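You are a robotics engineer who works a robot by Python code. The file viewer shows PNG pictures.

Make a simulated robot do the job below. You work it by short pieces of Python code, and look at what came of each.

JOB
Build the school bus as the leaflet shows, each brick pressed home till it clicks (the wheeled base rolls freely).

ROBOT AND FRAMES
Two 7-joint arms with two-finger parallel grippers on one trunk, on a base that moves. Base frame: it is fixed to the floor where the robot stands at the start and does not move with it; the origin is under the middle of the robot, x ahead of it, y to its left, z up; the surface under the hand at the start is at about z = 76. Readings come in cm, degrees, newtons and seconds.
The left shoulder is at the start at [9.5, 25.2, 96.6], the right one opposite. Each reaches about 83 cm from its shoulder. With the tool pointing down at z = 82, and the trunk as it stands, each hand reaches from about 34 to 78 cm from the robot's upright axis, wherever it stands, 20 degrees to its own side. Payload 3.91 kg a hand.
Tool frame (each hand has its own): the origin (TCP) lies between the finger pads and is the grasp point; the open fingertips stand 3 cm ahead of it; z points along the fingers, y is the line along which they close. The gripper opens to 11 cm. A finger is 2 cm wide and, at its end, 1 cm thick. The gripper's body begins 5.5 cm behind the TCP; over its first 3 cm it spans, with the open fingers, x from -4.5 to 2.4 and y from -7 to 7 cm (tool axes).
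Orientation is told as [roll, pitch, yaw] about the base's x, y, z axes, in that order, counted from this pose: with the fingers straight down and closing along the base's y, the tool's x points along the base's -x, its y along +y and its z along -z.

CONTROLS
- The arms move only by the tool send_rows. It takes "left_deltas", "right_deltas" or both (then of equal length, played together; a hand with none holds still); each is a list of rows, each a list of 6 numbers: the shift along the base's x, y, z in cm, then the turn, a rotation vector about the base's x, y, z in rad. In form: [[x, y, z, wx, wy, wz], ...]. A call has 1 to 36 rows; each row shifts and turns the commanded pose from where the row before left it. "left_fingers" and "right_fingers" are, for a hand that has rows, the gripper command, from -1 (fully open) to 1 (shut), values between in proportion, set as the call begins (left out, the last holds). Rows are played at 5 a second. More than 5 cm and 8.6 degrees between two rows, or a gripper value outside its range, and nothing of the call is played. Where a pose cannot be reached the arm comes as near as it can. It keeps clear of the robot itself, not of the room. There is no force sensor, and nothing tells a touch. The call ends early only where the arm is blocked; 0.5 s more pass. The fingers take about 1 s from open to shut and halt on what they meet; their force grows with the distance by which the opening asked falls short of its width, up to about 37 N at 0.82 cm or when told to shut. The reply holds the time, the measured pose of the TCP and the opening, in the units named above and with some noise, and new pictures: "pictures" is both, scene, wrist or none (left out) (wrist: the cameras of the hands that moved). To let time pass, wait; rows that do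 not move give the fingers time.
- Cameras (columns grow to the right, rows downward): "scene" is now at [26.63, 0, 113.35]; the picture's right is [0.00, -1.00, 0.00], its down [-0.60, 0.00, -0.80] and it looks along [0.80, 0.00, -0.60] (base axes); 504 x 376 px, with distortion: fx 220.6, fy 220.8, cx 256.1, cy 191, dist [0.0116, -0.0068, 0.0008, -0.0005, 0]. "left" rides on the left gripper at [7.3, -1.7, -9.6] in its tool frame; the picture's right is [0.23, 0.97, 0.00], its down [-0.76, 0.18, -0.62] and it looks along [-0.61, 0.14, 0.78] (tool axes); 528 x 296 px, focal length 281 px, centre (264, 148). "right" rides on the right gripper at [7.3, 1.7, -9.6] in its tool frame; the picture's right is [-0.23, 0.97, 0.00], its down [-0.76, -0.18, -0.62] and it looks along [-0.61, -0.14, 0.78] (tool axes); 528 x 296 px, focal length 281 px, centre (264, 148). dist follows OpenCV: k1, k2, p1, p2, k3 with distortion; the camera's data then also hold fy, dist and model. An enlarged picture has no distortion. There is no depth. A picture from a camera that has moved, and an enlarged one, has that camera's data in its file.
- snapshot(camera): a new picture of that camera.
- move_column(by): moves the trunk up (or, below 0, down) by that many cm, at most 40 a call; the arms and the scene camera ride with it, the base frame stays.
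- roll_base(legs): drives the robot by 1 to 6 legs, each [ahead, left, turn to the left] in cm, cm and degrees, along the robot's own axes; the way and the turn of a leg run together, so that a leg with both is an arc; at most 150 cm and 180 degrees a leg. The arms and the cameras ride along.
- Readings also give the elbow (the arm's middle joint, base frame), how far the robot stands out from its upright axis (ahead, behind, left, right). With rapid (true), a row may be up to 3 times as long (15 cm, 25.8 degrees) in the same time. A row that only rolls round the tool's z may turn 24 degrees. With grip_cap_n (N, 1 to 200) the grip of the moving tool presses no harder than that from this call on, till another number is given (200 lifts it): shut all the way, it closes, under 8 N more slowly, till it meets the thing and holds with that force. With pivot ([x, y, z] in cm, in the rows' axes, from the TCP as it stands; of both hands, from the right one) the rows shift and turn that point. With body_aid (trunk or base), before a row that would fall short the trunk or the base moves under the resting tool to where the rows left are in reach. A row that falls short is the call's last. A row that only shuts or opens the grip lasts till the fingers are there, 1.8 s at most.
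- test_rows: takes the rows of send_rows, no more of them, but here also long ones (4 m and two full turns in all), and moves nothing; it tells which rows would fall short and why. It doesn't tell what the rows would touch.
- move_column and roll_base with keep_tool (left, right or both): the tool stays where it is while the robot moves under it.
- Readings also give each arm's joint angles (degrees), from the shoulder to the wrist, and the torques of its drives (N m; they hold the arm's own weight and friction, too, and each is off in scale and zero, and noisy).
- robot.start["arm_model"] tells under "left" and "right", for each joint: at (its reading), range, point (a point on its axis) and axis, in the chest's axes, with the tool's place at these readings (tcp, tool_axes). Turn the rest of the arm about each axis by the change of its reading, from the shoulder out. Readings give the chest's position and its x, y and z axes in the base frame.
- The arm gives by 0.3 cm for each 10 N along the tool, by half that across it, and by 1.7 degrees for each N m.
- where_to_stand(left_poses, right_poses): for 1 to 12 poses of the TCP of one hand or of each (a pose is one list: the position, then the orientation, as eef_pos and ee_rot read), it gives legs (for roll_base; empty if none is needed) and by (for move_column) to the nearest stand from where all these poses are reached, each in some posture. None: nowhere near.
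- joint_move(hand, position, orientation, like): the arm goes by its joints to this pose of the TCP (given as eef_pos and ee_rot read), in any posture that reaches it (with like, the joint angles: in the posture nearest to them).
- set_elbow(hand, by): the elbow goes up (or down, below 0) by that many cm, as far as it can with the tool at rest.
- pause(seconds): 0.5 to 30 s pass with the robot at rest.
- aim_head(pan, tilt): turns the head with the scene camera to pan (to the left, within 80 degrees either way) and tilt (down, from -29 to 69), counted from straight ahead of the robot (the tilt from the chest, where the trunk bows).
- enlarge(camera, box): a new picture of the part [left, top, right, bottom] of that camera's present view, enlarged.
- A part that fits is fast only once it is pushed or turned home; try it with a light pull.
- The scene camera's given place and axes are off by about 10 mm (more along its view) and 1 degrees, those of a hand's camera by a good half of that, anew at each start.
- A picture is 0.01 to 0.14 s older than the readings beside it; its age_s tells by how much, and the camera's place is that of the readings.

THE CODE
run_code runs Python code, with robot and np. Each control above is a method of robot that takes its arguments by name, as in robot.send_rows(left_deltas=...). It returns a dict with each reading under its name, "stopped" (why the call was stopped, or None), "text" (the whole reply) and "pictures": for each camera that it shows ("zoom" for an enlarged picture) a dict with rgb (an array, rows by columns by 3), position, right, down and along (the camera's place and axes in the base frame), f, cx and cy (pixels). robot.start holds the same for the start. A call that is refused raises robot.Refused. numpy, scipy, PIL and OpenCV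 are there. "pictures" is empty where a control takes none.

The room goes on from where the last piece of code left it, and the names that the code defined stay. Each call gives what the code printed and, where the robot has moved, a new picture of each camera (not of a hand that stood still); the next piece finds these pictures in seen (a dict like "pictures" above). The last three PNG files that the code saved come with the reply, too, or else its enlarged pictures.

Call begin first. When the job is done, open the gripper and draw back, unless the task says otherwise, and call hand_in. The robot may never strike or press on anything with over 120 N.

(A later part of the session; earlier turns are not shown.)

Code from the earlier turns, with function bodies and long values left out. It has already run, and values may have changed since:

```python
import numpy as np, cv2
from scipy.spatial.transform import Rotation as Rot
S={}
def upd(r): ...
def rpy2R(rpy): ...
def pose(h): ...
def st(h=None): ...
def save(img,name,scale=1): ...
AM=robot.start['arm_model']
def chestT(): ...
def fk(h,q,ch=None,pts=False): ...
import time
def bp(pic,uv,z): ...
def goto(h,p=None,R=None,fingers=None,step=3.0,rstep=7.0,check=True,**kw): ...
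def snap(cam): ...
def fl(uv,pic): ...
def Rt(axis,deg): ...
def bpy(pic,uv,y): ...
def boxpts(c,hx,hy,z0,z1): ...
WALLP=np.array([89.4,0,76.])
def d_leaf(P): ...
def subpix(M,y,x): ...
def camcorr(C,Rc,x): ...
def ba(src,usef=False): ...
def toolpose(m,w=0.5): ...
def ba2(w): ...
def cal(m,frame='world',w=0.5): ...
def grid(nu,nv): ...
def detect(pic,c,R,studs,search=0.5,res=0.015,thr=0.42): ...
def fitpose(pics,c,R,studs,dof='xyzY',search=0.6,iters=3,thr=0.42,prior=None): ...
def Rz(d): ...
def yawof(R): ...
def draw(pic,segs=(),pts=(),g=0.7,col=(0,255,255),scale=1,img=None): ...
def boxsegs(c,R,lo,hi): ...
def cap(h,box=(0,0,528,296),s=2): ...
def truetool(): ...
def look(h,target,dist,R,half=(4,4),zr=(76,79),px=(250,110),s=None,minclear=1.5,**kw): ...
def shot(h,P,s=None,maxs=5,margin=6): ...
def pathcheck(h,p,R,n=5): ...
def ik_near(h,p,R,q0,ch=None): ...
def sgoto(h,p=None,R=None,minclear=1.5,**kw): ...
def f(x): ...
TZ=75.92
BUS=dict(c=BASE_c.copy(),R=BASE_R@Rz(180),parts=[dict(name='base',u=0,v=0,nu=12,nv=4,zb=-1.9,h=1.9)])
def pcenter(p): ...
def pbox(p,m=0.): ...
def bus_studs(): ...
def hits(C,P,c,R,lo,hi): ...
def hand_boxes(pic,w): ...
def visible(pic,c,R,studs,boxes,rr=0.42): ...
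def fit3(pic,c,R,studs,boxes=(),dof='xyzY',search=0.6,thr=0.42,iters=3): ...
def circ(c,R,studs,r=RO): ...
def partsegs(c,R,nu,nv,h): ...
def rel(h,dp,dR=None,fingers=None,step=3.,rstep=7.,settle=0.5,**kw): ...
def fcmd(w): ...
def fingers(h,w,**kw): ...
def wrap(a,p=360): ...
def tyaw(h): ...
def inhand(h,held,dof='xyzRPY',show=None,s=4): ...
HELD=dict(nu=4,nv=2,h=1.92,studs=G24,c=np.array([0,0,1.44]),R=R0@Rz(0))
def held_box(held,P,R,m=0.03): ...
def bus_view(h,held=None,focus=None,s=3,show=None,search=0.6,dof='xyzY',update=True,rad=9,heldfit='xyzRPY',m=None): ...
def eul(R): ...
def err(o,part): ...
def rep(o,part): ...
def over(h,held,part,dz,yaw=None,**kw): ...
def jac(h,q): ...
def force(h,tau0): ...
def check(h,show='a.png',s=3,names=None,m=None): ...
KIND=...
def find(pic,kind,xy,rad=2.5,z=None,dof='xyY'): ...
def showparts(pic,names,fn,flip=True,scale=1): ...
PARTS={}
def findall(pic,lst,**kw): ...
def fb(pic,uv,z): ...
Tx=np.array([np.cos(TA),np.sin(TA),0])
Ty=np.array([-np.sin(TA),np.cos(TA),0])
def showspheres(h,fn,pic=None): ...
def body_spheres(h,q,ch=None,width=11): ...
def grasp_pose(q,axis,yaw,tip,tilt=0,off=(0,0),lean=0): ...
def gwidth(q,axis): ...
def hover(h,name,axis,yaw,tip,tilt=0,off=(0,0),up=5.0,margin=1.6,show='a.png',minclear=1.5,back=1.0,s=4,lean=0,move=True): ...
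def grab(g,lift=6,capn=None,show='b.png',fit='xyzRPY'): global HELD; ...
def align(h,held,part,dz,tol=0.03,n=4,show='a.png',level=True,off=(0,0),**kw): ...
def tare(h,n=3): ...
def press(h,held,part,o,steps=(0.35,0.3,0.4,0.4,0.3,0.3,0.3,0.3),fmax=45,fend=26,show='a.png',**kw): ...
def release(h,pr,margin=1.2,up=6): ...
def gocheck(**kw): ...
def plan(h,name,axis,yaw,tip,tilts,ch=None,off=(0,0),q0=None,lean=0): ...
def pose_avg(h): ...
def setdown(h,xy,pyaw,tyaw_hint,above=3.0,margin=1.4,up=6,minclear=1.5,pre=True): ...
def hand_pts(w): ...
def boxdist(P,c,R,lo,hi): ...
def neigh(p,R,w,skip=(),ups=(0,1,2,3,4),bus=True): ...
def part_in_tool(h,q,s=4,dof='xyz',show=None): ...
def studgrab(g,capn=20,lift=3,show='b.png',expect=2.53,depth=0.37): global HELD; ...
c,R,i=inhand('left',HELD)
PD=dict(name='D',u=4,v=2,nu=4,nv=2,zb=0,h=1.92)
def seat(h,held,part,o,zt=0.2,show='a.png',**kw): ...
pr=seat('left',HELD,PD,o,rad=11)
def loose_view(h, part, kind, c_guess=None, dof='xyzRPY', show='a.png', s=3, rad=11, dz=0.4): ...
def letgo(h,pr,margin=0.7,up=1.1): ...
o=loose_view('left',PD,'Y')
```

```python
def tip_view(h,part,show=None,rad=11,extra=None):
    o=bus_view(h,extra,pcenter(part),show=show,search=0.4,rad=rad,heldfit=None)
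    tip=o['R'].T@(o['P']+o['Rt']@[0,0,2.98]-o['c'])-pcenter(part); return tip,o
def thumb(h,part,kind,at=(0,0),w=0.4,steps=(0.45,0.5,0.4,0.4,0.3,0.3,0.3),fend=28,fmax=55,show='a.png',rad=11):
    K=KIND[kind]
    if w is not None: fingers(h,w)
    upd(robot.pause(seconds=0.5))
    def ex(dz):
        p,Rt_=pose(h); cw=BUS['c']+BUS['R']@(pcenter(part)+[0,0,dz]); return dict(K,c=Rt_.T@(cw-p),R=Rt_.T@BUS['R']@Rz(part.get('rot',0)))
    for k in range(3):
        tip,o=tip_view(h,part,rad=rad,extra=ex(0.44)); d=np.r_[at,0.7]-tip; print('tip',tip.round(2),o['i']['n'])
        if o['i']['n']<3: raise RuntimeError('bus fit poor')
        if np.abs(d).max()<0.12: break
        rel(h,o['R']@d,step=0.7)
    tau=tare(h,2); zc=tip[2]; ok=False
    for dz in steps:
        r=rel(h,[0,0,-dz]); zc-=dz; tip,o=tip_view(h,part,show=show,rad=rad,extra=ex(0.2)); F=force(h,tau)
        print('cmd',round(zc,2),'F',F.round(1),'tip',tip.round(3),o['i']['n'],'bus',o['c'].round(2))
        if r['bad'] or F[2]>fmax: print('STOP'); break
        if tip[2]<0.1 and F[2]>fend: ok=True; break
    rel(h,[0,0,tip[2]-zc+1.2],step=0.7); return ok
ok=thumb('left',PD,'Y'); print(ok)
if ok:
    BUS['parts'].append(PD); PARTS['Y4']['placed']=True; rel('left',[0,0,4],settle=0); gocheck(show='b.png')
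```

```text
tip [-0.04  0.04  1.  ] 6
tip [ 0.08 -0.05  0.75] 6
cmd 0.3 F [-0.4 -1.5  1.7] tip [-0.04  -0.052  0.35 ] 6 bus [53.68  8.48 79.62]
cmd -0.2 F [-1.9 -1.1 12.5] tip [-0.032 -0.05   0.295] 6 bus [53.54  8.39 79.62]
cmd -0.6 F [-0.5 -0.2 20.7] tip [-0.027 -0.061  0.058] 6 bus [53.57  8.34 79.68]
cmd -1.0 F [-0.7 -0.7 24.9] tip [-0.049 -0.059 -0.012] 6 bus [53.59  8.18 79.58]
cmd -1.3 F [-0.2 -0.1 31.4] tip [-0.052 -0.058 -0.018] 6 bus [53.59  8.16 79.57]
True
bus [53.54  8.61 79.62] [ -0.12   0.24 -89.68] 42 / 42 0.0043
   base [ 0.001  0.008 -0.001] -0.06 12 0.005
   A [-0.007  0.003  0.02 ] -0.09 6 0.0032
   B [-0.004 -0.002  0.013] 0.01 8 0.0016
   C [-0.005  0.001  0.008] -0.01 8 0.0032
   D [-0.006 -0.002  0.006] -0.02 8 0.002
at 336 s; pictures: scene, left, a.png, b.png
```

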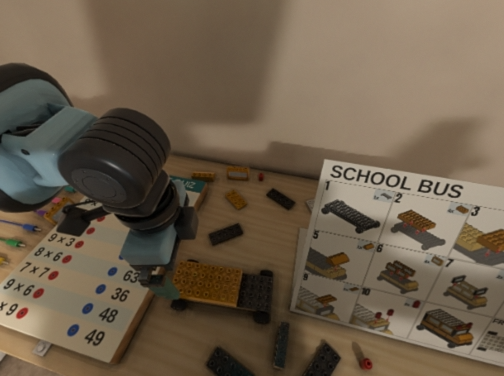

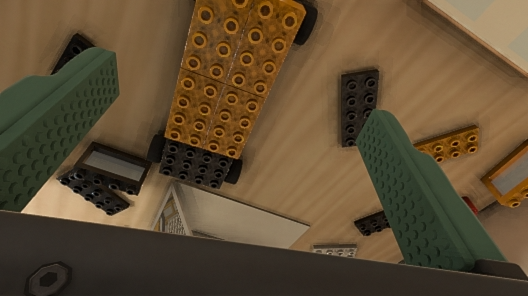

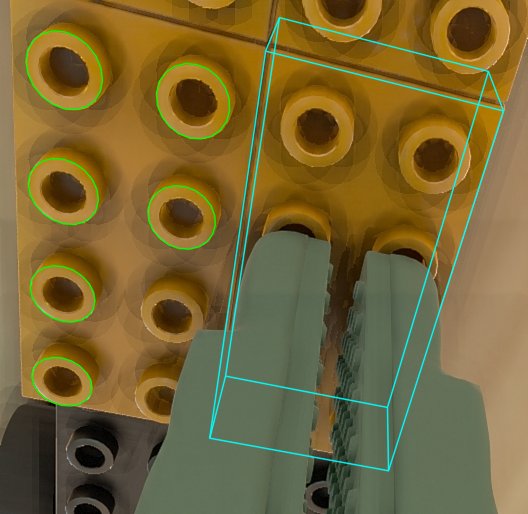

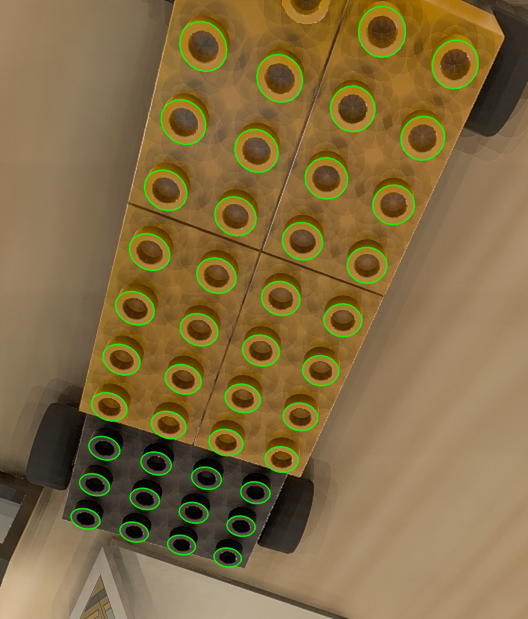

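```python
sgoto('left',[62,28,100],None)
goto('right',[30,-52,104],rpy2R([0,0,105])@Rt([0,1,0],-38)); upd(robot.pause(seconds=0.5)); st('right')
Rb4=cap('right'); save(Rb4['rgb'][::-1,::-1],'a.png'); print(S['chest position'],S['robot x, y, heading'])
```

```text
right [30.08, -51.98, 103.95] [0.2, -38.2, 105.0] w 10.97 q [90.0, 140.5, -68.6, 118.4, -38.0, 102.7, 56.5] elb [5.39, -50.59, 122.78]
t 340.0 stopped None
[23.79, -1.97, 111.02] [18.53, -2.19, 0.1]
at 340 s; pictures: scene, right, left, a.png
```

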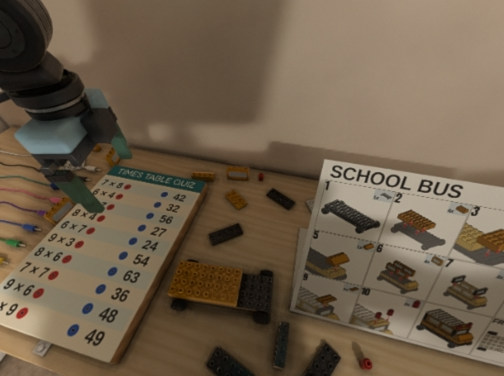

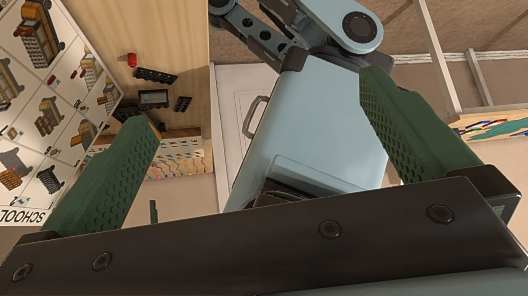

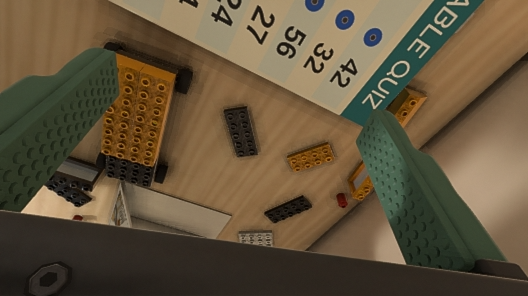

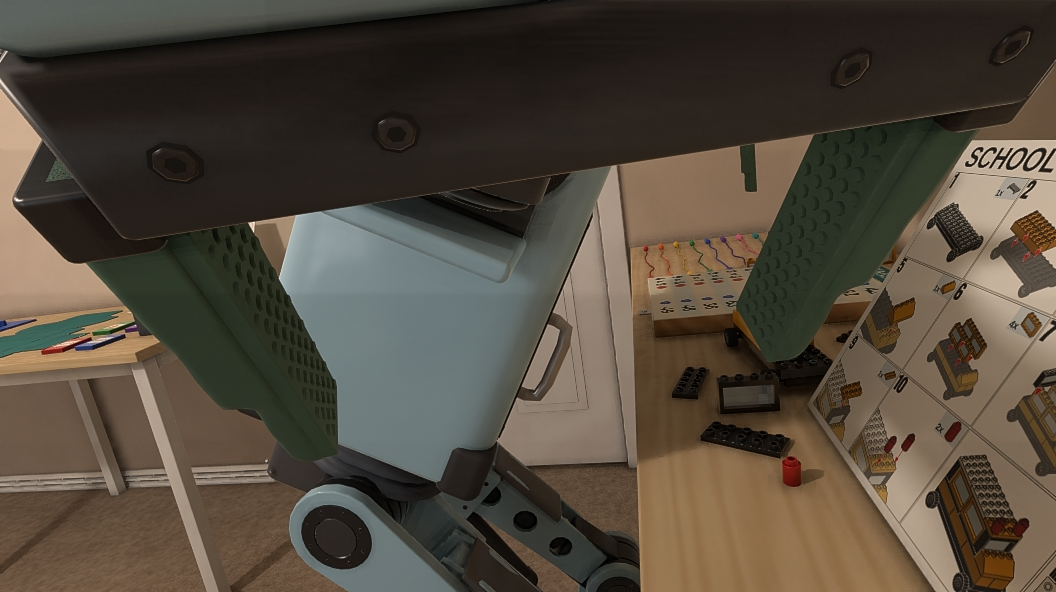

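```python
c_,C_=chestT()
for n,u,y in(('front top',(608,172),-13),('front low',(497,445),-13),('corner',(478,497),-13),('handle top',(571,328),-2),('handle low',(545,395),-2),('hip',(337,535),-19),('thigh L',(560,490),8),('thigh R',(510,560),-12)):
    P=bpy(Rb4,fl(u,Rb4),y); print(n,P.round(1),(C_.T@(P-c_)).round(1))
print(bp(Rb4,fl((640,560),Rb4),TZ),bp(Rb4,fl((636,380),Rb4),TZ))
```

```text
front top [ 34.1 -13.  104.5] [ 12.2 -11.   -0.5]
front low [ 20.2 -13.   79.3] [ 12.6 -11.  -29.3]
corner [ 17.3 -13.   73.6] [ 12.9 -11.  -35.7]
handle top [28.6 -2.  87.2] [ 16.   -0.  -18.3]
handle low [24.5 -2.  79.3] [ 16.4  -0.  -27.2]
hip [  4.7 -19.   74.7] [  1.4 -17.  -41. ]
thigh L [23.5  8.  59.8] [ 25.1  10.  -44.6]
thigh R [ 19.2 -12.   64.9] [ 18.9 -10.  -42.3]
[ 32.67989464 -26.41840285  75.92      ] [35.82907709  7.4125288  75.92      ]
at 340 s; pictures: none, as the robot has not moved
```

```python
from scipy.optimize import minimize
def chest_for(xr,yr,hd,z):
    x=np.interp(z,[97.85,110.3,122.4,126],[8,5.4,1.7,0.5]); b=np.interp(z,[97.85,110.3,122.4,126],[37.6,30.2,16.6,10])
    return np.array([xr,yr,0])+Rz(hd)@[x,0,z],Rz(hd)@Rt([0,1,0],b)
EDGE=np.array([34.3,0,0])
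def body_margin(xr,yr,hd,z):
    c,C=chest_for(xr,yr,hd,z)
    P=[c+C@[12.9,y,zz] for y in(-12,12) for zz in(-36,-30,-24,-18)]+[c+C@[16.5,0,zz] for zz in(-27,-18)]+[c+C@[8,y,-41] for y in(-18,18)]
    hip=c+C@[1.4,0,-41]; kn=np.array([xr,yr,0])+Rz(hd)@[np.interp(z,[98,110,122],[19,16,12]),0,45]
    for t in np.linspace(0,1,9):
        for y in(-16,16): P.append(hip*(1-t)+kn*t+Rz(hd)@[6*(1-t),y,5])
    P=np.array(P); dx=-(P-EDGE)@Tx; dz=np.maximum(P[:,2]-76,71-P[:,2])
    d=np.where(dx>0,np.hypot(dx,np.maximum(dz,0)),np.where(dz>0,dz,np.maximum(dx,dz)))
    legs=min(np.hypot(*(P[P[:,2]<72][:,:2]-L).T).min()-3 for L in([40,22.5],[33,-58]))
    return min(d.min(),legs)
def d_ribs(P):
    out=[]
    for foot in(np.array([69.8,-14.3,76.]),np.array([67.6,-39.4,76.])):
        top=foot-Tx*4.5+[0,0,23]; a=top-foot; L=np.linalg.norm(a); a/=L; d=P-foot; s=np.clip(d@a,0,L); out.append(np.linalg.norm(d-s[:,None]*a,axis=1))
    return np.minimum(*out)
def clearance(h,q,ch=None,width=11):
    sp=body_spheres(h,q,ch,width); C=np.array([s[0] for s in sp]); rr=np.array([s[1] for s in sp])
    dl=np.minimum(d_leaf(C),d_ribs(C))-rr; dw=(WALLP-C)@Tx-rr
    return (round(float(dl.min()),2),sp[dl.argmin()][2]),(round(float(dw.min()),2),sp[dw.argmin()][2])
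def clear_all(h,q,ch,width):
    sp=body_spheres(h,q,ch,width); C=np.array([s[0] for s in sp]); rr=np.array([s[1] for s in sp]); nf=np.array([s[2]!='finger' for s in sp])
    return np.r_[np.minimum(d_leaf(C),d_ribs(C))-rr,(WALLP-C)@Tx-rr+1.5*(~nf),(C[:,2]-rr-78)[nf]]
def opt(h,name,axis,yaw,q0,stand0,tip=0.6,fix=None,maxlean=0.01,tilt0=0,hdmax=35):
    rng=np.array(AM[h]['range']); w=gwidth(PARTS[name],axis)+1.5
    def unpack(x): return x[:7]*10,(x[7:11]*5 if fix is None else fix),x[11]*10,x[12]*10,x[13]
    def eq(x):
        q,s,t,l,m=unpack(x); p,R=grasp_pose(PARTS[name],axis,yaw,tip,t,lean=l); pp,RR=fk(h,q,chest_for(*s)); return np.r_[pp-p,Rot.from_matrix(RR@R.T).as_rotvec()*20]
    def iq(x):
        q,s,t,l,m=unpack(x); return np.r_[clear_all(h,q,chest_for(*s),w)-m,body_margin(*s)-3.0 if fix is None else 1]
    b=[((a+6)/10,(c-6)/10) for a,c in rng]; b[3]=(2.0,13.8); b+=[(0,7),(-8,1),(-hdmax/5,hdmax/5),(98/5,124/5),(-5.5,5.5),(-maxlean/10,maxlean/10),(-10,6)]
    x0=np.r_[np.array(q0)/10,np.array(stand0)/5,tilt0/10,0,0]
    s=minimize(lambda x:-x[13]+1e-3*x[11]**2,x0,method='SLSQP',bounds=b,constraints=[dict(type='eq',fun=eq),dict(type='ineq',fun=iq)],options=dict(maxiter=50,ftol=1e-3,eps=1e-4))
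    q,sd,t,l,m=unpack(s.x); print(h,name,axis,yaw,'ok' if np.abs(eq(s.x)).max()<0.05 else 'FAIL','m',round(m,1),'stand',np.round(sd,1),'tilt',round(t),'lean',round(l),'q',q.round(),clearance(h,q,chest_for(*sd),w))
    return q,sd,t,l,m
print(body_margin(18.5,-2,0,111),body_margin(28,-10,-5,111),body_margin(28,-10,-5,122))
t0=time.time()
opt('left','Y5','u',80,[110,10,-100,50,90,-70,100],[27,-15,-10,118],tilt0=30)
opt('left','Y6','v',43,[110,10,-100,50,90,-70,80],[27,-20,-10,120],tilt0=20)
opt('right','Y6','u',-47,[110,10,-120,70,-90,60,-60],[27,-20,10,122],tilt0=10)
print(time.time()-t0)
```

```text
7.309111396128078 3.377057380847333 2.4459425906881704
left Y5 u 80 ok m 2.3 stand [ 28.6  -6.3 -12.9 110.8] tilt 2 lean 0 q [ 117.    5. -106.   80.   90.  -72.  166.] ((2.3, 'fore'), (2.3, 'body'))
left Y6 v 43 ok m 3.1 stand [ 23.  -18.2 -35.  110.1] tilt -3 lean 0 q [ 137.   35. -132.  105.   94.  -58.  142.] ((3.1, 'fore'), (3.09, 'body'))
right Y6 u -47 ok m 3.3 stand [ 22.7 -32.1  24.8 110.7] tilt -2 lean 0 q [ 139.   27. -137.  102.  -80.   52.  -43.] ((3.28, 'fore'), (3.27, 'body'))
4.888346910476685
at 340 s; pictures: none, as the robot has not moved
```

```python
t0=time.time()
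for sd in ([26,-16,-20,112],[23,-18,-32,111],[27,-22,-12,114]):
    print('==',sd,round(body_margin(*sd),1))
    for name,axis,yaw,q7,t in (('Y5','u',80,150,10),('Y5','u',-100,-30,-10),('Y5','v',-11,70,0),('Y6','v',43,130,0),('Y6','u',-47,40,0),('W1','u',-65,10,0),('W1','v',25,90,0),('WK2','u',5,90,-5),('WK2','v',-85,0,0)):
        opt('left',name,axis,yaw,[130,25,-125,90,90,-60,q7],sd,fix=sd,tilt0=t,tip=0.1 if name=='W1' else (2.0 if name=='WK2' else 0.6))
print(time.time()-t0)
```

```text
== [26, -16, -20, 112] 2.6
left Y5 u 80 ok m 2.4 stand [ 26 -16 -20 112] tilt -3 lean 0 q [ 138.   14. -141.   96.  109.  -47.  164.] ((3.12, 'fore'), (2.4, 'body'))
left Y5 u -100 ok m 2.8 stand [ 26 -16 -20 112] tilt 12 lean 0 q [ 127.   17. -125.   92.   96.  -69.  -10.] ((2.81, 'fore'), (2.81, 'body'))
left Y5 v -11 ok m 3.7 stand [ 26 -16 -20 112] tilt 2 lean 0 q [ 136.   17. -138.   96.  110.  -48.   71.] ((3.71, 'fore'), (3.71, 'wrist'))
left Y6 v 43 ok m 2.7 stand [ 26 -16 -20 112] tilt 1 lean 0 q [ 127.   12. -125.   87.  102.  -57.  132.] ((2.7, 'fore'), (2.7, 'body'))
left Y6 u -47 ok m 2.8 stand [ 26 -16 -20 112] tilt 1 lean 0 q [ 128.   10. -126.   86.  105.  -58.   41.] ((2.78, 'fore'), (2.78, 'body'))
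left W1 u -65 ok m 3.1 stand [ 26 -16 -20 112] tilt -14 lean 0 q [ 108.   54. -101.  115.   71.  -61.   20.] ((3.1, 'fore'), (3.22, 'body'))
left W1 v 25 ok m 2.6 stand [ 26 -16 -20 112] tilt 2 lean 0 q [ 129.   39. -127.  105.   93.  -58.  107.] ((2.56, 'cam'), (2.56, 'body'))
left WK2 u 5 ok m 1.7 stand [ 26 -16 -20 112] tilt -22 lean 0 q [ 125.    4. -122.   80.   80.  -65.  107.] ((1.67, 'fore'), (1.67, 'body'))
left WK2 v -85 ok m -2.3 stand [ 26 -16 -20 112] tilt -55 lean 0 q [ 106.   36. -106.   91.   98.  -13.  -22.] ((5.46, 'fore'), (-2.31, 'body'))
== [23, -18, -32, 111] 2.9
left Y5 u 80 ok m 2.2 stand [ 23 -18 -32 111] tilt 6 lean 0 q [ 132.   51. -127.  110.   90.  -56.  166.] ((3.04, 'fore'), (2.2, 'body'))
left Y5 u -100 ok m 3.0 stand [ 23 -18 -32 111] tilt 22 lean 0 q [ 134.   30. -133.  100.   95.  -75.   -6.] ((3.0, 'fore'), (3.0, 'body'))
left Y5 v -11 ok m 3.9 stand [ 23 -18 -32 111] tilt 2 lean 0 q [ 141.   41. -141.  107.   99.  -51.   76.] ((3.88, 'fore'), (3.89, 'wrist'))
left Y6 v 43 ok m 3.0 stand [ 23 -18 -32 111] tilt -1 lean 0 q [ 131.   33. -126.  101.   94.  -61.  139.] ((2.97, 'fore'), (2.97, 'body'))
left Y6 u -47 ok m 3.1 stand [ 23 -18 -32 111] tilt -1 lean 0 q [ 130.   34. -126.  101.   94.  -59.   48.] ((3.07, 'fore'), (3.07, 'body'))
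left W1 u -65 ok m 2.6 stand [ 23 -18 -32 111] tilt -7 lean 0 q [ 131.   69. -127.  118.   79.  -59.   18.] ((2.57, 'fore'), (2.64, 'body'))
left W1 v 25 ok m 2.6 stand [ 23 -18 -32 111] tilt 2 lean 0 q [ 136.   62. -132.  113.   88.  -61.  105.] ((2.56, 'cam'), (2.56, 'body'))
left WK2 u 5 ok m 2.1 stand [ 23 -18 -32 111] tilt -24 lean 0 q [ 126.   28. -119.   96.   68.  -72.  114.] ((2.06, 'fore'), (1.94, 'finger'))
left WK2 v -85 ok m -2.3 stand [ 23 -18 -32 111] tilt -55 lean 0 q [ 112.   56. -114.  101.  106.   -8.  -29.] ((5.19, 'fore'), (-2.31, 'body'))
== [27, -22, -12, 114] 2.4
left Y5 u 80 ok m 2.5 stand [ 27 -22 -12 114] tilt -7 lean 0 q [ 133.    9. -141.   94.  107.  -49.  161.] ((2.47, 'fore'), (2.47, 'body'))
left Y5 u -100 ok m 2.6 stand [ 27 -22 -12 114] tilt 2 lean 0 q [ 133.   12. -141.   95.  107.  -45.  -21.] ((2.62, 'fore'), (2.62, 'body'))
left Y5 v -11 ok m 3.4 stand [ 27 -22 -12 114] tilt 3 lean 0 q [ 132.   13. -141.   93.  113.  -45.   62.] ((3.36, 'fore'), (3.36, 'wrist'))
left Y6 v 43 ok m 2.5 stand [ 27 -22 -12 114] tilt 2 lean 0 q [ 129.    4. -136.   87.  113.  -46.  122.] ((2.47, 'fore'), (2.47, 'body'))
left Y6 u -47 ok m 2.5 stand [ 27 -22 -12 114] tilt 3 lean 0 q [ 126.    4. -132.   84.  110.  -54.   34.] ((2.54, 'fore'), (2.54, 'body'))
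left W1 u -65 ok m 2.1 stand [ 27 -22 -12 114] tilt 0 lean 0 q [ 132.   28. -141.  103.   98.  -45.   11.] ((2.05, 'fore'), (2.05, 'body'))
left W1 v 25 ok m 2.6 stand [ 27 -22 -12 114] tilt 2 lean 0 q [ 132.   29. -140.  101.  101.  -46.   97.] ((2.56, 'cam'), (2.56, 'body'))
left WK2 u 5 ok m 1.5 stand [ 27 -22 -12 114] tilt -21 lean 0 q [ 123.    1. -126.   81.   81.  -59.  105.] ((1.49, 'fore'), (1.49, 'body'))
left WK2 v -85 ok m -2.3 stand [ 27 -22 -12 114] tilt -55 lean 0 q [ 96.  33. -98.  86. 110. -20. -44.] ((3.8, 'fore'), (-2.31, 'body'))
7.358983039855957
at 340 s; pictures: none, as the robot has not moved
```

```python
goto('right',[33,-48,108],rpy2R([0,0,140])); 
r=upd(robot.aim_head(pan=-78,tilt=25)); save(r['pictures']['scene'],'a.png',2); scR=r['pictures']['scene']
goto('right',[33,-48,108],rpy2R([0,0,225])); Rb5=snap('right'); save(Rb5['rgb'][::-1,::-1],'b.png',2); st('right')
for sd in ([18.5,-18,0,111],[18.5,-18,-16,111],[18.5,-18,-32,111],[21,-18,-32,111],[22,-18,-32,111]): print(sd,round(body_margin(*sd),1))
```

```text
right [32.86, -48.17, 107.94] [0.1, -0.1, -135.1] w 10.97 q [109.2, 135.5, -44.2, 139.3, -54.9, 107.5, -32.3] elb [4.17, -51.94, 116.29]
t 347.0 stopped None
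[18.5, -18, 0, 111] 8.6
[18.5, -18, -16, 111] 8.7
[18.5, -18, -32, 111] 6.5
[21, -18, -32, 111] 4.3
[22, -18, -32, 111] 3.5
at 347 s; pictures: scene, right, a.png, b.png
```

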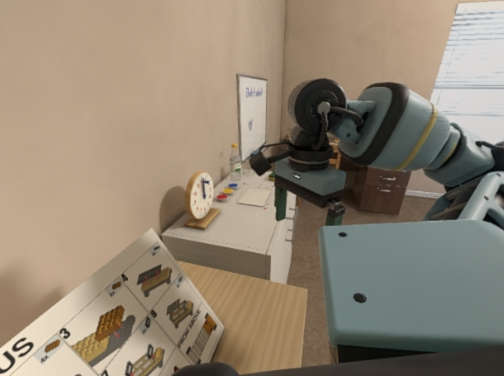

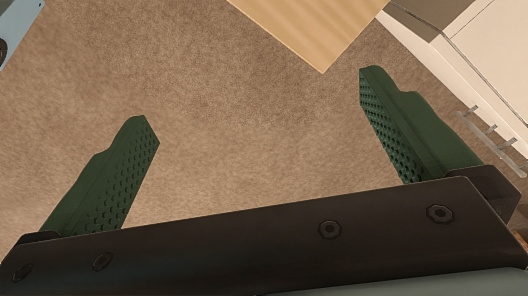

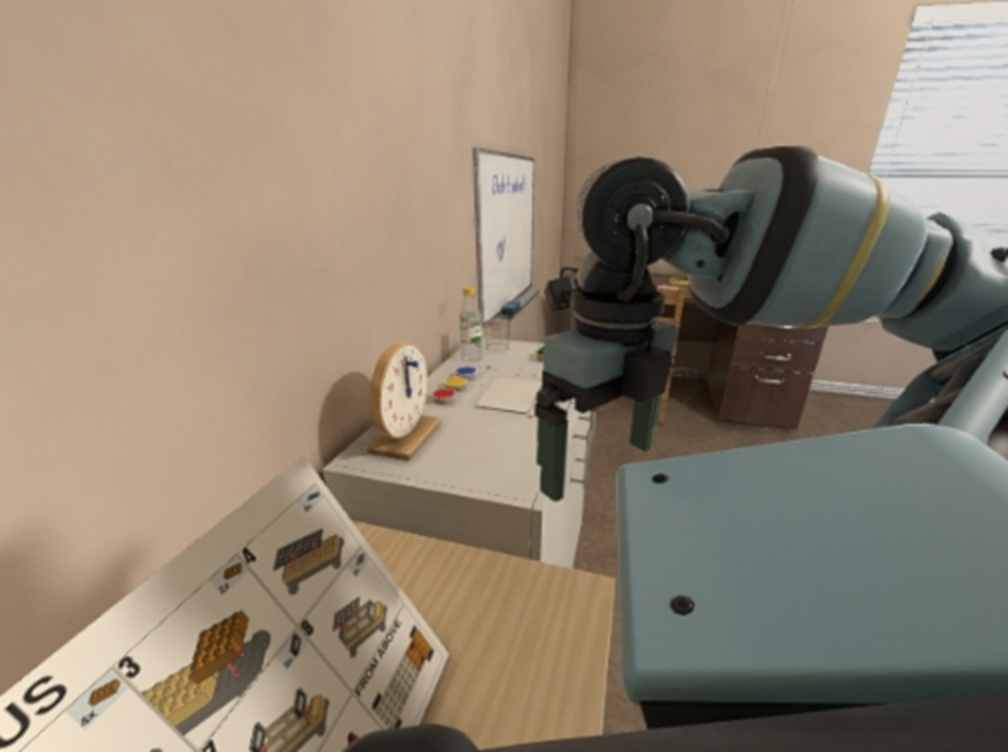

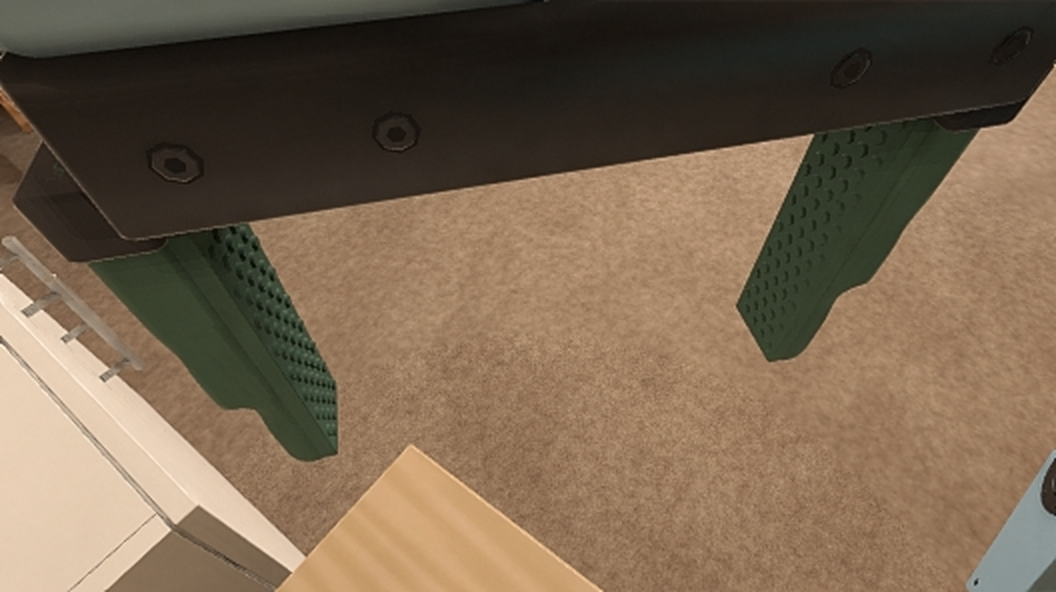

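```python
upd(robot.aim_head(pan=20,tilt=45))
goto('right',[35,-46,108],rpy2R([0,0,150]))
sgoto('left',[68,14,108],[0,0,-70])
r=upd(robot.roll_base(legs=[[0,-16,0],[0,0,-32]],keep_tool='left')); print(r['text'])
```

```text
time_s: 359.7
left_eef_pos: [68.17, 14.03, 107.81]
left_ee_rot: [0.1, -0.1, -70.0]
left_grip_width: 10.98
left_joint angles: [147.3, 80.7, -89.7, 112.0, 105.2, -113.5, -19.7]
left_joint torques: [10.06, -6.36, 6.89, -1.38, 0.04, -0.07, -0.04]
left_elbow: [48.11, 33.63, 113.75]
right_eef_pos: [22.26, -64.49, 108.07]
right_ee_rot: [0.2, -0.1, 134.2]
right_grip_width: 10.97
right_joint angles: [96.2, 138.0, -37.8, 141.3, -51.2, 97.0, 43.7]
right_joint torques: [-3.52, 2.41, 4.96, -4.87, -0.14, 0.07, -0.01]
right_elbow: [-8.34, -61.03, 121.64]
trunk travel left (down, up): [-36.4, 15.0]
robot x, y, heading: [18.31, -17.56, -15.9]
stands out: [45.4, 30.3, 64.2, 56.4]
chest position: [23.68, -19.28, 111.08]
chest axes: [[0.8349, -0.2376, -0.4964], [0.2737, 0.9618, 0.0], [0.4774, -0.1359, 0.8681]]
head pan, tilt: [20.1, 45.1]
cut short: leg 2
at 360 s; pictures: scene, right, left
```

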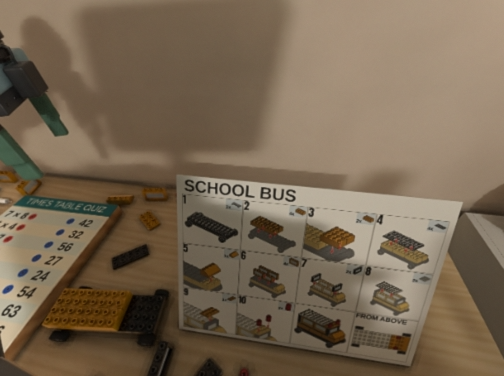

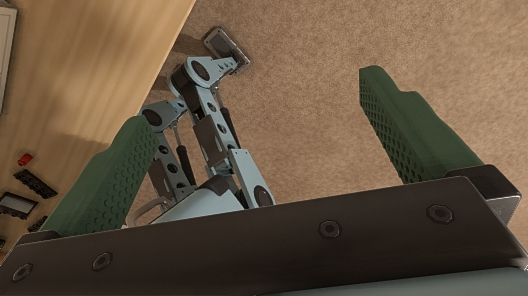

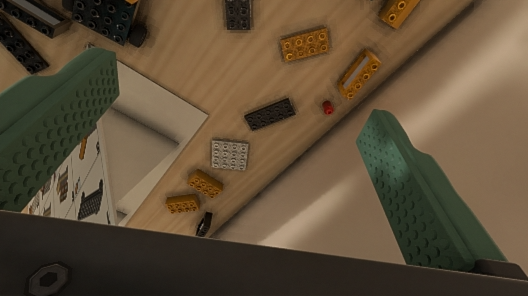

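```python
upd(robot.set_elbow(hand='left',by=12)); st('left')
sgoto('left',[64,10,111],[0,0,-60]); st('left')
r=upd(robot.roll_base(legs=[[0,0,-16]])); print(S['robot x, y, heading'],r['stopped']); st('left')
def stand_now(): return S['robot x, y, heading']+[S['chest position'][2]]
print(body_margin(*stand_now()))
```

```text
left [68.19, 14.02, 107.81] [0.1, -0.1, -70.1] w 10.98 q [165.7, 80.0, -109.9, 111.8, 107.0, -110.5, -20.7] elb [47.49, 33.68, 115.3]
t 361.0 stopped None
left [63.96, 9.92, 110.99] [-0.1, 0.3, -59.8] w 10.98 q [160.4, 77.4, -97.3, 118.7, 114.7, -113.9, 2.1] elb [48.51, 32.9, 116.66]
t 362.1 stopped None
[18.52, -17.4, -32.4] None
left [70.03, -3.9, 111.08] [-0.1, 0.3, -76.3] w 10.98 q [160.4, 77.3, -97.4, 118.6, 114.7, -113.9, 1.9] elb [61.67, 22.25, 116.55]
t 363.2 stopped None
6.360637645437724
at 363 s; pictures: scene, right, left
```

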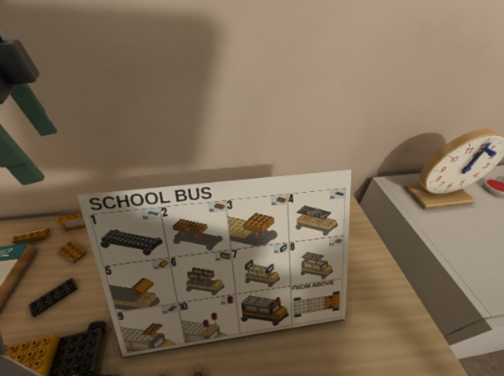

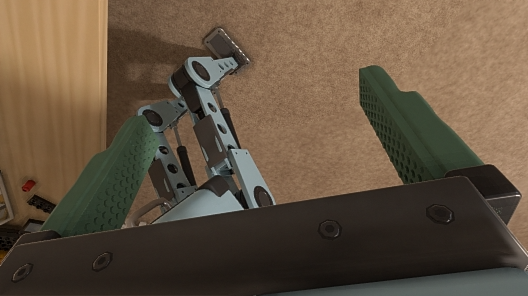

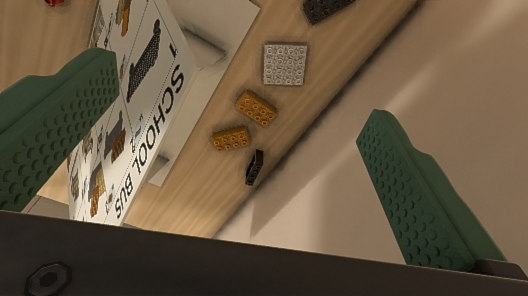

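```python
r=upd(robot.roll_base(legs=[[3.0,1.6,0]])); print(S['robot x, y, heading'],r['stopped'],[l for l in r['text'].split('\n') if 'short' in l or 'bump' in l]); st('left')
sd=stand_now(); print(body_margin(*sd), chest_for(*sd)[0], S['chest position'])
SOL={}
for name,axis,yaw,q7,t in (('Y5','v',-11,70,0),('Y6','v',43,130,0),('Y6','u',-47,40,0),('W1','u',-65,10,0),('W1','v',25,90,0),('WK2','u',5,90,-5)):
    SOL[name,axis]=opt('left',name,axis,yaw,[130,25,-125,90,90,-60,q7],sd,fix=sd,tilt0=t,tip=0.1 if name=='W1' else (2.0 if name=='WK2' else 0.6))
    print('    elbow',fk('left',SOL[name,axis][0],pts=True)[2][3].round(1), neigh(*grasp_pose(PARTS[name],axis,yaw,0.1 if name=='W1' else (2.0 if name=='WK2' else 0.6),SOL[name,axis][2]),gwidth(PARTS[name],axis)+1.5))
Rb6=cap('right'); save(Rb6['rgb'][::-1,::-1],'a.png')
```

```text
[22.1, -17.84, -32.5] None []
left [73.23, -4.12, 111.14] [0.0, 0.2, -76.3] w 10.98 q [160.4, 77.4, -97.4, 118.6, 114.7, -113.9, 1.9] elb [65.02, 22.28, 116.6]
t 364.7 stopped None
3.2942153789507165 [ 26.40157518 -20.58040562 111.28      ] [26.29, -20.82, 111.28]
left Y5 v -11 ok m 3.8 stand [ 22.1 -17.8 -32.5 111.3] tilt 2 lean 0 q [ 140.   41. -141.  105.  100.  -52.   73.] ((3.75, 'fore'), (3.75, 'wrist'))
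    elbow [ 73.7   3.2 117.3] {'Y5': 0.73, 'Y6': 1.09, 'W1': 1.11}
left Y6 v 43 ok m 2.9 stand [ 22.1 -17.8 -32.5 111.3] tilt -1 lean 0 q [ 130.   34. -126.   99.   95.  -60.  136.] ((2.87, 'fore'), (2.87, 'body'))
    elbow [ 74.4  -1.9 113.7] {'Y6': 0.73, 'WK2': 2.11}
left Y6 u -47 ok m 3.0 stand [ 22.1 -17.8 -32.5 111.3] tilt 0 lean 0 q [ 130.   34. -125.   99.   95.  -60.   46.] ((2.98, 'fore'), (2.98, 'body'))
    elbow [ 74.4  -1.7 113.6] {'Y6': 0.73, 'Y5': 1.58}
left W1 u -65 ok m 2.3 stand [ 22.1 -17.8 -32.5 111.3] tilt -3 lean 0 q [ 138.   63. -137.  114.   84.  -56.   17.] ((2.31, 'fore'), (2.31, 'body'))
    elbow [ 70.7  14.9 113.7] {'W1': 0.73}
left W1 v 25 ok m 2.6 stand [ 22.1 -17.8 -32.5 111.3] tilt 2 lean 0 q [ 135.   62. -132.  111.   89.  -60.  104.] ((2.56, 'cam'), (2.56, 'body'))
    elbow [ 71.1  14.3 113. ] {'W1': 0.73, 'Y5': 1.92, 'K4': 2.39}
left WK2 u 5 ok m 1.9 stand [ 22.1 -17.8 -32.5 111.3] tilt -23 lean 0 q [ 133.   23. -131.   94.   77.  -61.  115.] ((1.92, 'fore'), (1.92, 'body'))
    elbow [ 73.3  -7.9 115.7] {'WK2': 0.73, 'Y6': 1.69}
at 365 s; pictures: scene, right, left, a.png
```

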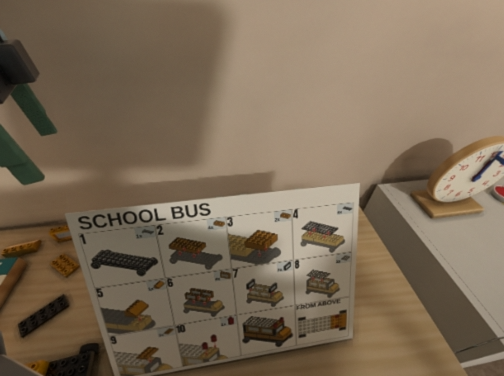

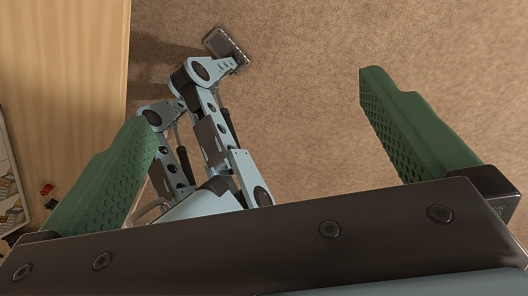

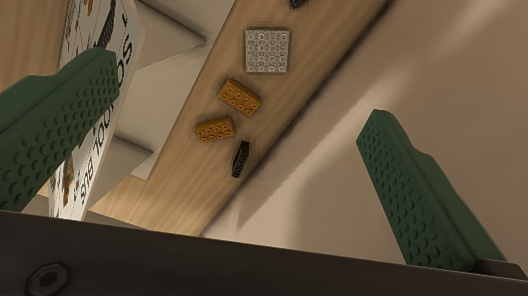

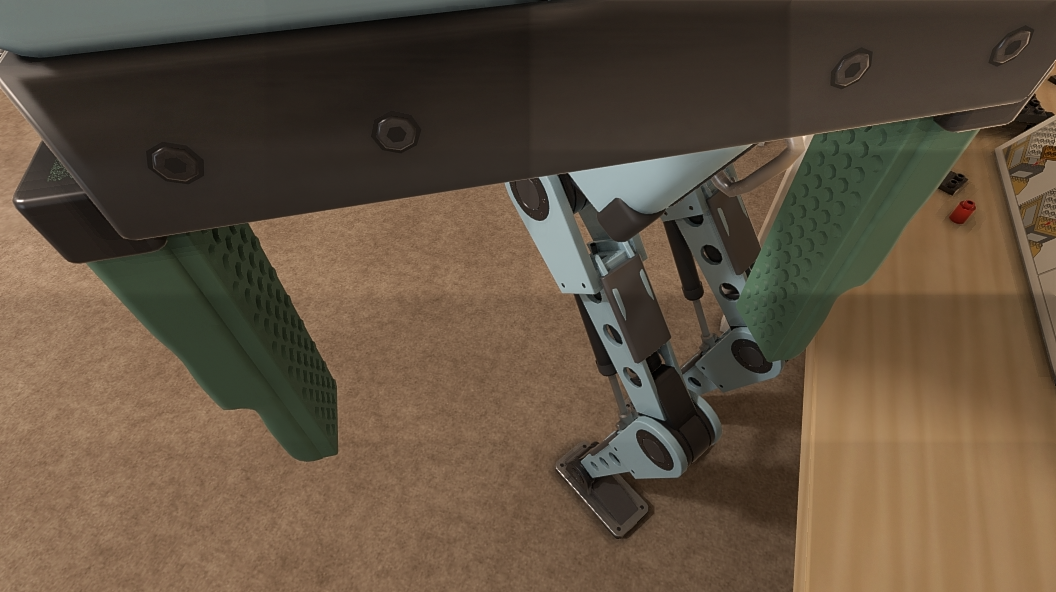

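```python
def swivel_scan(h,p,R,q0,w):
    out=[]; rng=np.array(AM[h]['range'])
    for sgn in(1,-1):
        q=ik_near(h,p,R,q0)
        for k in range(14):
            pp,RR,P=fk(h,q,pts=True)
            if np.linalg.norm(pp-p)>0.2: break
            cl=clearance(h,q,width=w); out.append((round(P[3][2],1),min(cl[0][0],cl[1][0]),cl,q.round()))
            q2=q.copy(); q2[2]+=sgn*5; q=ik_near(h,p,R,q2+np.linalg.svd(jac(h,q))[2][-1]*np.sign(np.linalg.svd(jac(h,q))[2][-1][2])*sgn*5)
    return sorted(out,key=lambda o:o[0])
def creep(h,p,R=None,minclear=1.5,step=3.0,rstep=12,verbose=True):
    p=np.array(p,float); p0,R0_=pose(h); R=R0_ if R is None else (rpy2R(R) if np.ndim(R)==1 else R)
    rv=Rot.from_matrix(R@R0_.T).as_rotvec(); n=int(max(1,np.ceil(np.linalg.norm(p-p0)/step),np.ceil(np.degrees(np.linalg.norm(rv))/rstep)))
    for k in range(1,n+1):
        pk=p0+(p-p0)*k/n; Rk=Rot.from_rotvec(rv*k/n).as_matrix()@R0_; w=S[h+'_grip_width']
        q=ik_near(h,pk,Rk,S[h+'_joint angles']); cl=clearance(h,q,width=w)
        if min(cl[0][0],cl[1][0])<minclear: print('would be close',cl,pk.round(1)); return False
        goto(h,pk,Rk,step=1.5,rstep=6); cl2=clearance(h,S[h+'_joint angles'],width=w)
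        if verbose: print(np.round(S[h+'_eef_pos'],1),'q',np.round(S[h+'_joint angles']).astype(int),'elb',np.round(S[h+'_elbow']),'pred',cl[0],'real',cl2)
        if min(cl2[0][0],cl2[1][0])<minclear-0.4: print('close!'); return False
    return True
fingers('left',7.8)
p,R=grasp_pose(PARTS['Y6'],'u',-47,0.6)
print(creep('left',[76.5,-16,109],R,step=6))
print(creep('left',[p[0],p[1],102],R,step=5))
for o in swivel_scan('left',p,R,S['left_joint angles'],7.8)[::2]: print(o)
```

```text
[ 74.4  -8.2 110.4] q [ 156   71  -96  116  114 -111   14] elb [ 67.  19. 118.] pred (5.55, 'finger') real ((5.58, 'finger'), (6.26, 'body'))
[ 75.3 -12.  109.5] q [ 154   65  -96  113  113 -106   26] elb [ 69.  16. 118.] pred (6.28, 'finger') real ((6.08, 'finger'), (5.06, 'body'))
[ 76.5 -16.1 109.1] q [ 152   58  -97  108  112 -104   36] elb [ 70.  13. 120.] pred (7.48, 'finger') real ((7.49, 'finger'), (3.81, 'body'))
True
[ 76.4 -20.  106.8] q [ 148   53  -98  106  110 -100   39] elb [ 71.   9. 120.] pred (6.93, 'finger') real ((6.88, 'finger'), (3.55, 'body'))
[ 76.4 -24.5 104.4] q [144  47 -99 103 108 -95  42] elb [ 73.   6. 120.] pred (6.78, 'finger') real ((6.96, 'finger'), (3.15, 'body'))
[ 76.1 -28.3 101.8] q [141  41 -99  99 106 -92  42] elb [ 73.   2. 119.] pred (6.51, 'finger') real ((6.53, 'finger'), (2.88, 'body'))
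True
(np.float64(88.4), -2.61, ((-2.61, 'upper'), (2.98, 'body')), array([  71.,   27.,  -40.,   99.,   48., -113.,   29.]))
(np.float64(91.1), -1.29, ((-1.29, 'upper'), (2.98, 'body')), array([  76.,   32.,  -49.,   99.,   55., -107.,   34.]))
(np.float64(94.0), -0.36, ((-0.36, 'upper'), (2.98, 'body')), array([  83.,   36.,  -59.,   99.,   62., -101.,   38.]))
(np.float64(97.2), 0.15, ((0.15, 'upper'), (2.98, 'body')), array([ 90.,  39., -69.,  99.,  68., -95.,  41.]))
(np.float64(100.5), 0.27, ((0.27, 'upper'), (2.98, 'body')), array([ 99.,  41., -81.,  99.,  73., -88.,  43.]))
(np.float64(103.9), 0.51, ((0.51, 'upper'), (2.98, 'body')), array([107.,  41., -92.,  99.,  79., -81.,  45.]))
(np.float64(107.2), 1.35, ((1.35, 'upper'), (2.98, 'body')), array([ 116.,   40., -104.,   99.,   84.,  -74.,   46.]))
(np.float64(108.9), 1.96, ((1.96, 'upper'), (2.98, 'body')), array([ 120.,   39., -110.,   99.,   87.,  -71.,   46.]))
(np.float64(112.2), 2.92, ((2.92, 'fore'), (2.98, 'body')), array([ 128.,   36., -121.,   99.,   92.,  -63.,   46.]))
(np.float64(115.4), 2.96, ((2.96, 'fore'), (2.98, 'body')), array([ 134.,   32., -131.,   99.,   99.,  -56.,   45.]))
(np.float64(118.2), 2.94, ((2.94, 'fore'), (2.98, 'body')), array([ 140.,   27., -140.,   99.,  106.,  -49.,   43.]))
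(np.float64(120.3), 2.89, ((2.89, 'fore'), (2.98, 'body')), array([ 144.,   23., -147.,   99.,  112.,  -43.,   40.]))
(np.float64(120.3), 2.89, ((2.89, 'fore'), (2.98, 'body')), array([ 144.,   23., -147.,   99.,  112.,  -43.,   40.]))
(np.float64(120.3), 2.89, ((2.89, 'fore'), (2.98, 'body')), array([ 144.,   23., -147.,   99.,  112.,  -43.,   40.]))
at 372 s; pictures: scene, left
```

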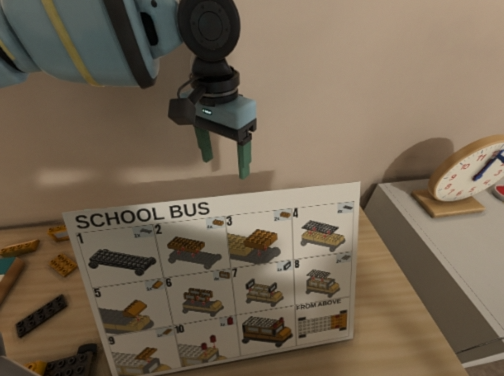

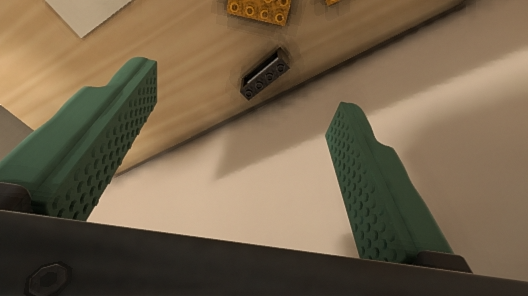

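```python
def keep_elbow(h,z):
    if S[h+'_elbow'][2]<z-0.7:
        upd(robot.set_elbow(hand=h,by=float(z-S[h+'_elbow'][2]))); print(' elbow ->',S[h+'_elbow'],clearance(h,S[h+'_joint angles'],width=S[h+'_grip_width']))
hx=R[:,0]*[1,1,0]
for z in(96,91,88,85):
    keep_elbow('left',117)
    if not creep('left',[p[0]+hx[0]*0.7,p[1]+hx[1]*0.7,z],R,step=3): break
upd(robot.aim_head(pan=28,tilt=25))
```

```text
[ 76.2 -28.   99. ] q [ 139   42 -102  102  104  -88   43] elb [ 74.   3. 118.] pred (5.15, 'cam') real ((5.35, 'cam'), (3.05, 'body'))
[ 75.8 -27.8  96.1] q [ 136   42 -103  104  101  -86   45] elb [ 74.   3. 117.] pred (2.56, 'cam') real ((2.52, 'cam'), (3.58, 'body'))
would be close ((0.97, 'cam'), (3.54, 'body')) [ 75.8 -27.8  93.5]
at 375 s; pictures: scene, left
```

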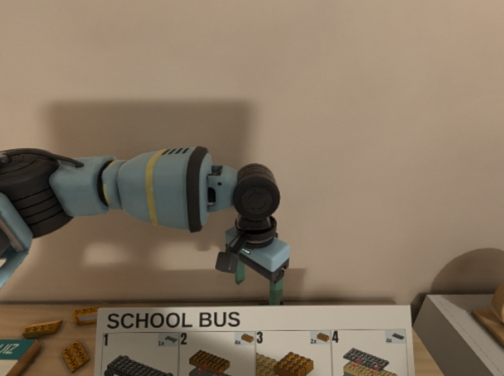

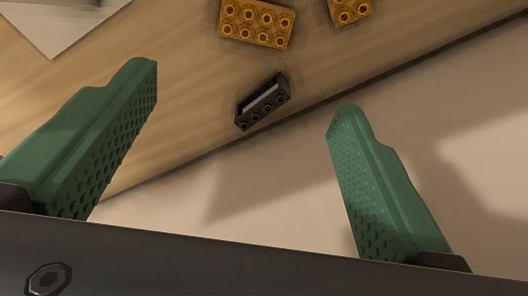

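```python
Rp=rpy2R([0,0,-74]); ok=creep('left',[76.2,-28,96],Rp,rstep=15)
for z in(90,86.5):
    if not ok: break
    keep_elbow('left',117); ok=creep('left',[76.2,-28,z],Rp,step=3.3)
if ok:
    keep_elbow('left',116); ok=creep('left',[p[0]+hx[0]*0.5,p[1]+hx[1]*0.5,84.5],R,rstep=14)
if ok:
    upd(robot.pause(seconds=0.5)); g=hover('left','Y6','u',-47,0.6,move=False); print(neigh(g['p'],g['R'],7.8))
```

```text
[ 75.9 -28.   96.1] q [ 135   42 -101  103  101  -87   32] elb [ 74.   3. 116.] pred (3.49, 'cam') real ((3.53, 'cam'), (2.95, 'body'))
[ 76.3 -28.   95.9] q [ 136   42 -102  103  101  -87   17] elb [ 74.   3. 116.] pred (3.85, 'body') real ((3.84, 'body'), (2.77, 'body'))
 elbow -> [73.63, 3.0, 117.1] ((3.82, 'body'), (2.79, 'body'))
[ 76.1 -28.   93.1] q [ 136   42 -107  104  100  -81   17] elb [ 74.   3. 116.] pred (3.71, 'cam') real ((3.63, 'cam'), (2.86, 'body'))
[ 76.1 -28.   90. ] q [ 133   42 -108  104   97  -79   18] elb [ 74.   2. 114.] pred (3.73, 'cam') real ((3.68, 'cam'), (2.83, 'body'))
 elbow -> [74.05, 1.5, 116.9] ((3.62, 'cam'), (2.87, 'body'))
[ 76.2 -28.   88.4] q [ 137   40 -116  104   99  -73   18] elb [ 74.   1. 116.] pred (4.32, 'cam') real ((4.26, 'cam'), (2.87, 'body'))
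[ 76.4 -28.   86.2] q [ 134   39 -117  102   97  -71   18] elb [ 74.   1. 115.] pred (4.46, 'fore') real ((4.66, 'fore'), (2.48, 'body'))
 elbow -> [73.95, 0.61, 116.41] ((4.84, 'fore'), (2.41, 'body'))
[ 76.1 -28.1  85.4] q [ 137   37 -122  103   99  -67   32] elb [ 74.   0. 116.] pred (4.3, 'fore') real ((4.31, 'fore'), (2.76, 'body'))
[ 75.9 -28.1  84.8] q [ 136   38 -122  103   98  -66   46] elb [ 74.   0. 116.] pred (3.69, 'cam') real ((3.74, 'cam'), (3.25, 'body'))
Y6 at [ 76.45 -28.53  78.36] 43.17 8 / 8 0.0018 moved [ 0.2  -0.14  0.08]
path [(3.14, 'fore'), (2.78, 'body')]
{'Y6': 0.7, 'Y5': 1.71}
at 385 s; pictures: scene, left, a.png
```

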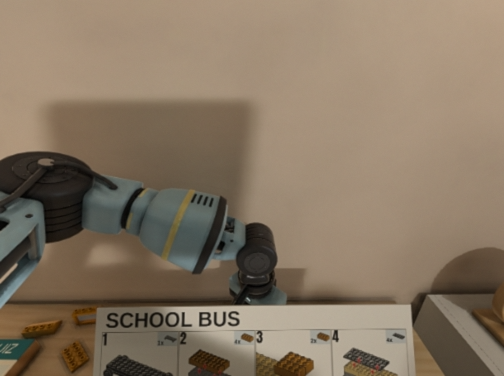

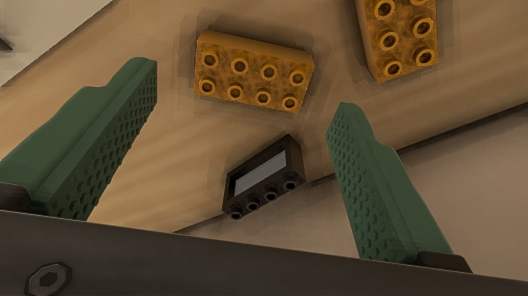

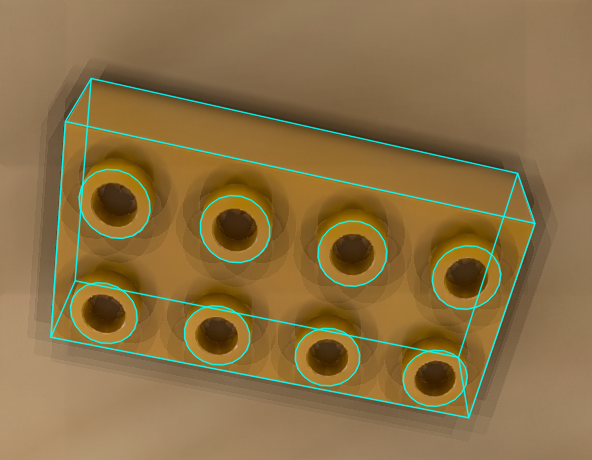

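```python
m=cal(shot('left',boxpts([83,-32.3],4,4.5,76,80.3),s=4)); findall(m,[('WK2','WIN',(82.9,-32.4))],rad=1,dof='xyY')
wl=[WALLP+Ty*t+[0,0,-0.08] for t in(-45,-20)]; K=KIND['WIN']; q=PARTS['WK2']
save(draw(m,[wl]+partsegs(q['c'],q['R'],4,1,3.84)),'c.png')
grab(g,lift=5.5,show=None); print(clearance('left',S['left_joint angles'],width=6.3)); keep_elbow('left',116)
ok=creep('left',[76.4,-27,87],Rp,rstep=14)
if ok: ok=creep('left',[77.5,-8,88],Rp,step=5)
```

```text
WK2 [ 83.14 -32.49  80.2 ] 95.4 4 0.0119 0.63
grip 6.24 expected 6.36
inhand [-0.132  0.009  1.167] [-1.01  0.26 89.76] 8 / 8 0.0024
  shift [-0.13  0.01 -0.07] [-1.01  0.26 -0.24]
((3.98, 'cam'), (2.78, 'body'))
[ 76.5 -27.7  86. ] q [ 136   39 -120  103   99  -68   31] elb [ 74.   1. 117.] pred (4.31, 'cam') real ((4.39, 'cam'), (2.49, 'body'))
[ 76.2 -26.9  86.9] q [ 137   40 -120  104   99  -69   17] elb [ 74.   2. 117.] pred (4.89, 'fore') real ((4.8, 'fore'), (2.83, 'body'))
[ 76.6 -22.3  87.4] q [ 140   48 -122  110   97  -69   15] elb [ 73.   7. 117.] pred (4.04, 'cam') real ((4.15, 'cam'), (2.83, 'body'))
[ 76.9 -17.5  87.3] q [ 142   56 -124  114   95  -72   12] elb [ 72.  11. 116.] pred (4.11, 'fore') real ((4.17, 'fore'), (2.91, 'body'))
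[ 77.1 -12.8  87.8] q [ 142   66 -122  119   92  -76    8] elb [ 70.  16. 114.] pred (3.63, 'body') real ((3.42, 'body'), (3.3, 'body'))
[77.6 -7.8 88. ] q [ 144   76 -122  121   90  -79    2] elb [ 67.  21. 113.] pred (4.4, 'fore') real ((4.44, 'fore'), (3.16, 'body'))
at 397 s; pictures: scene, left, c.png
```

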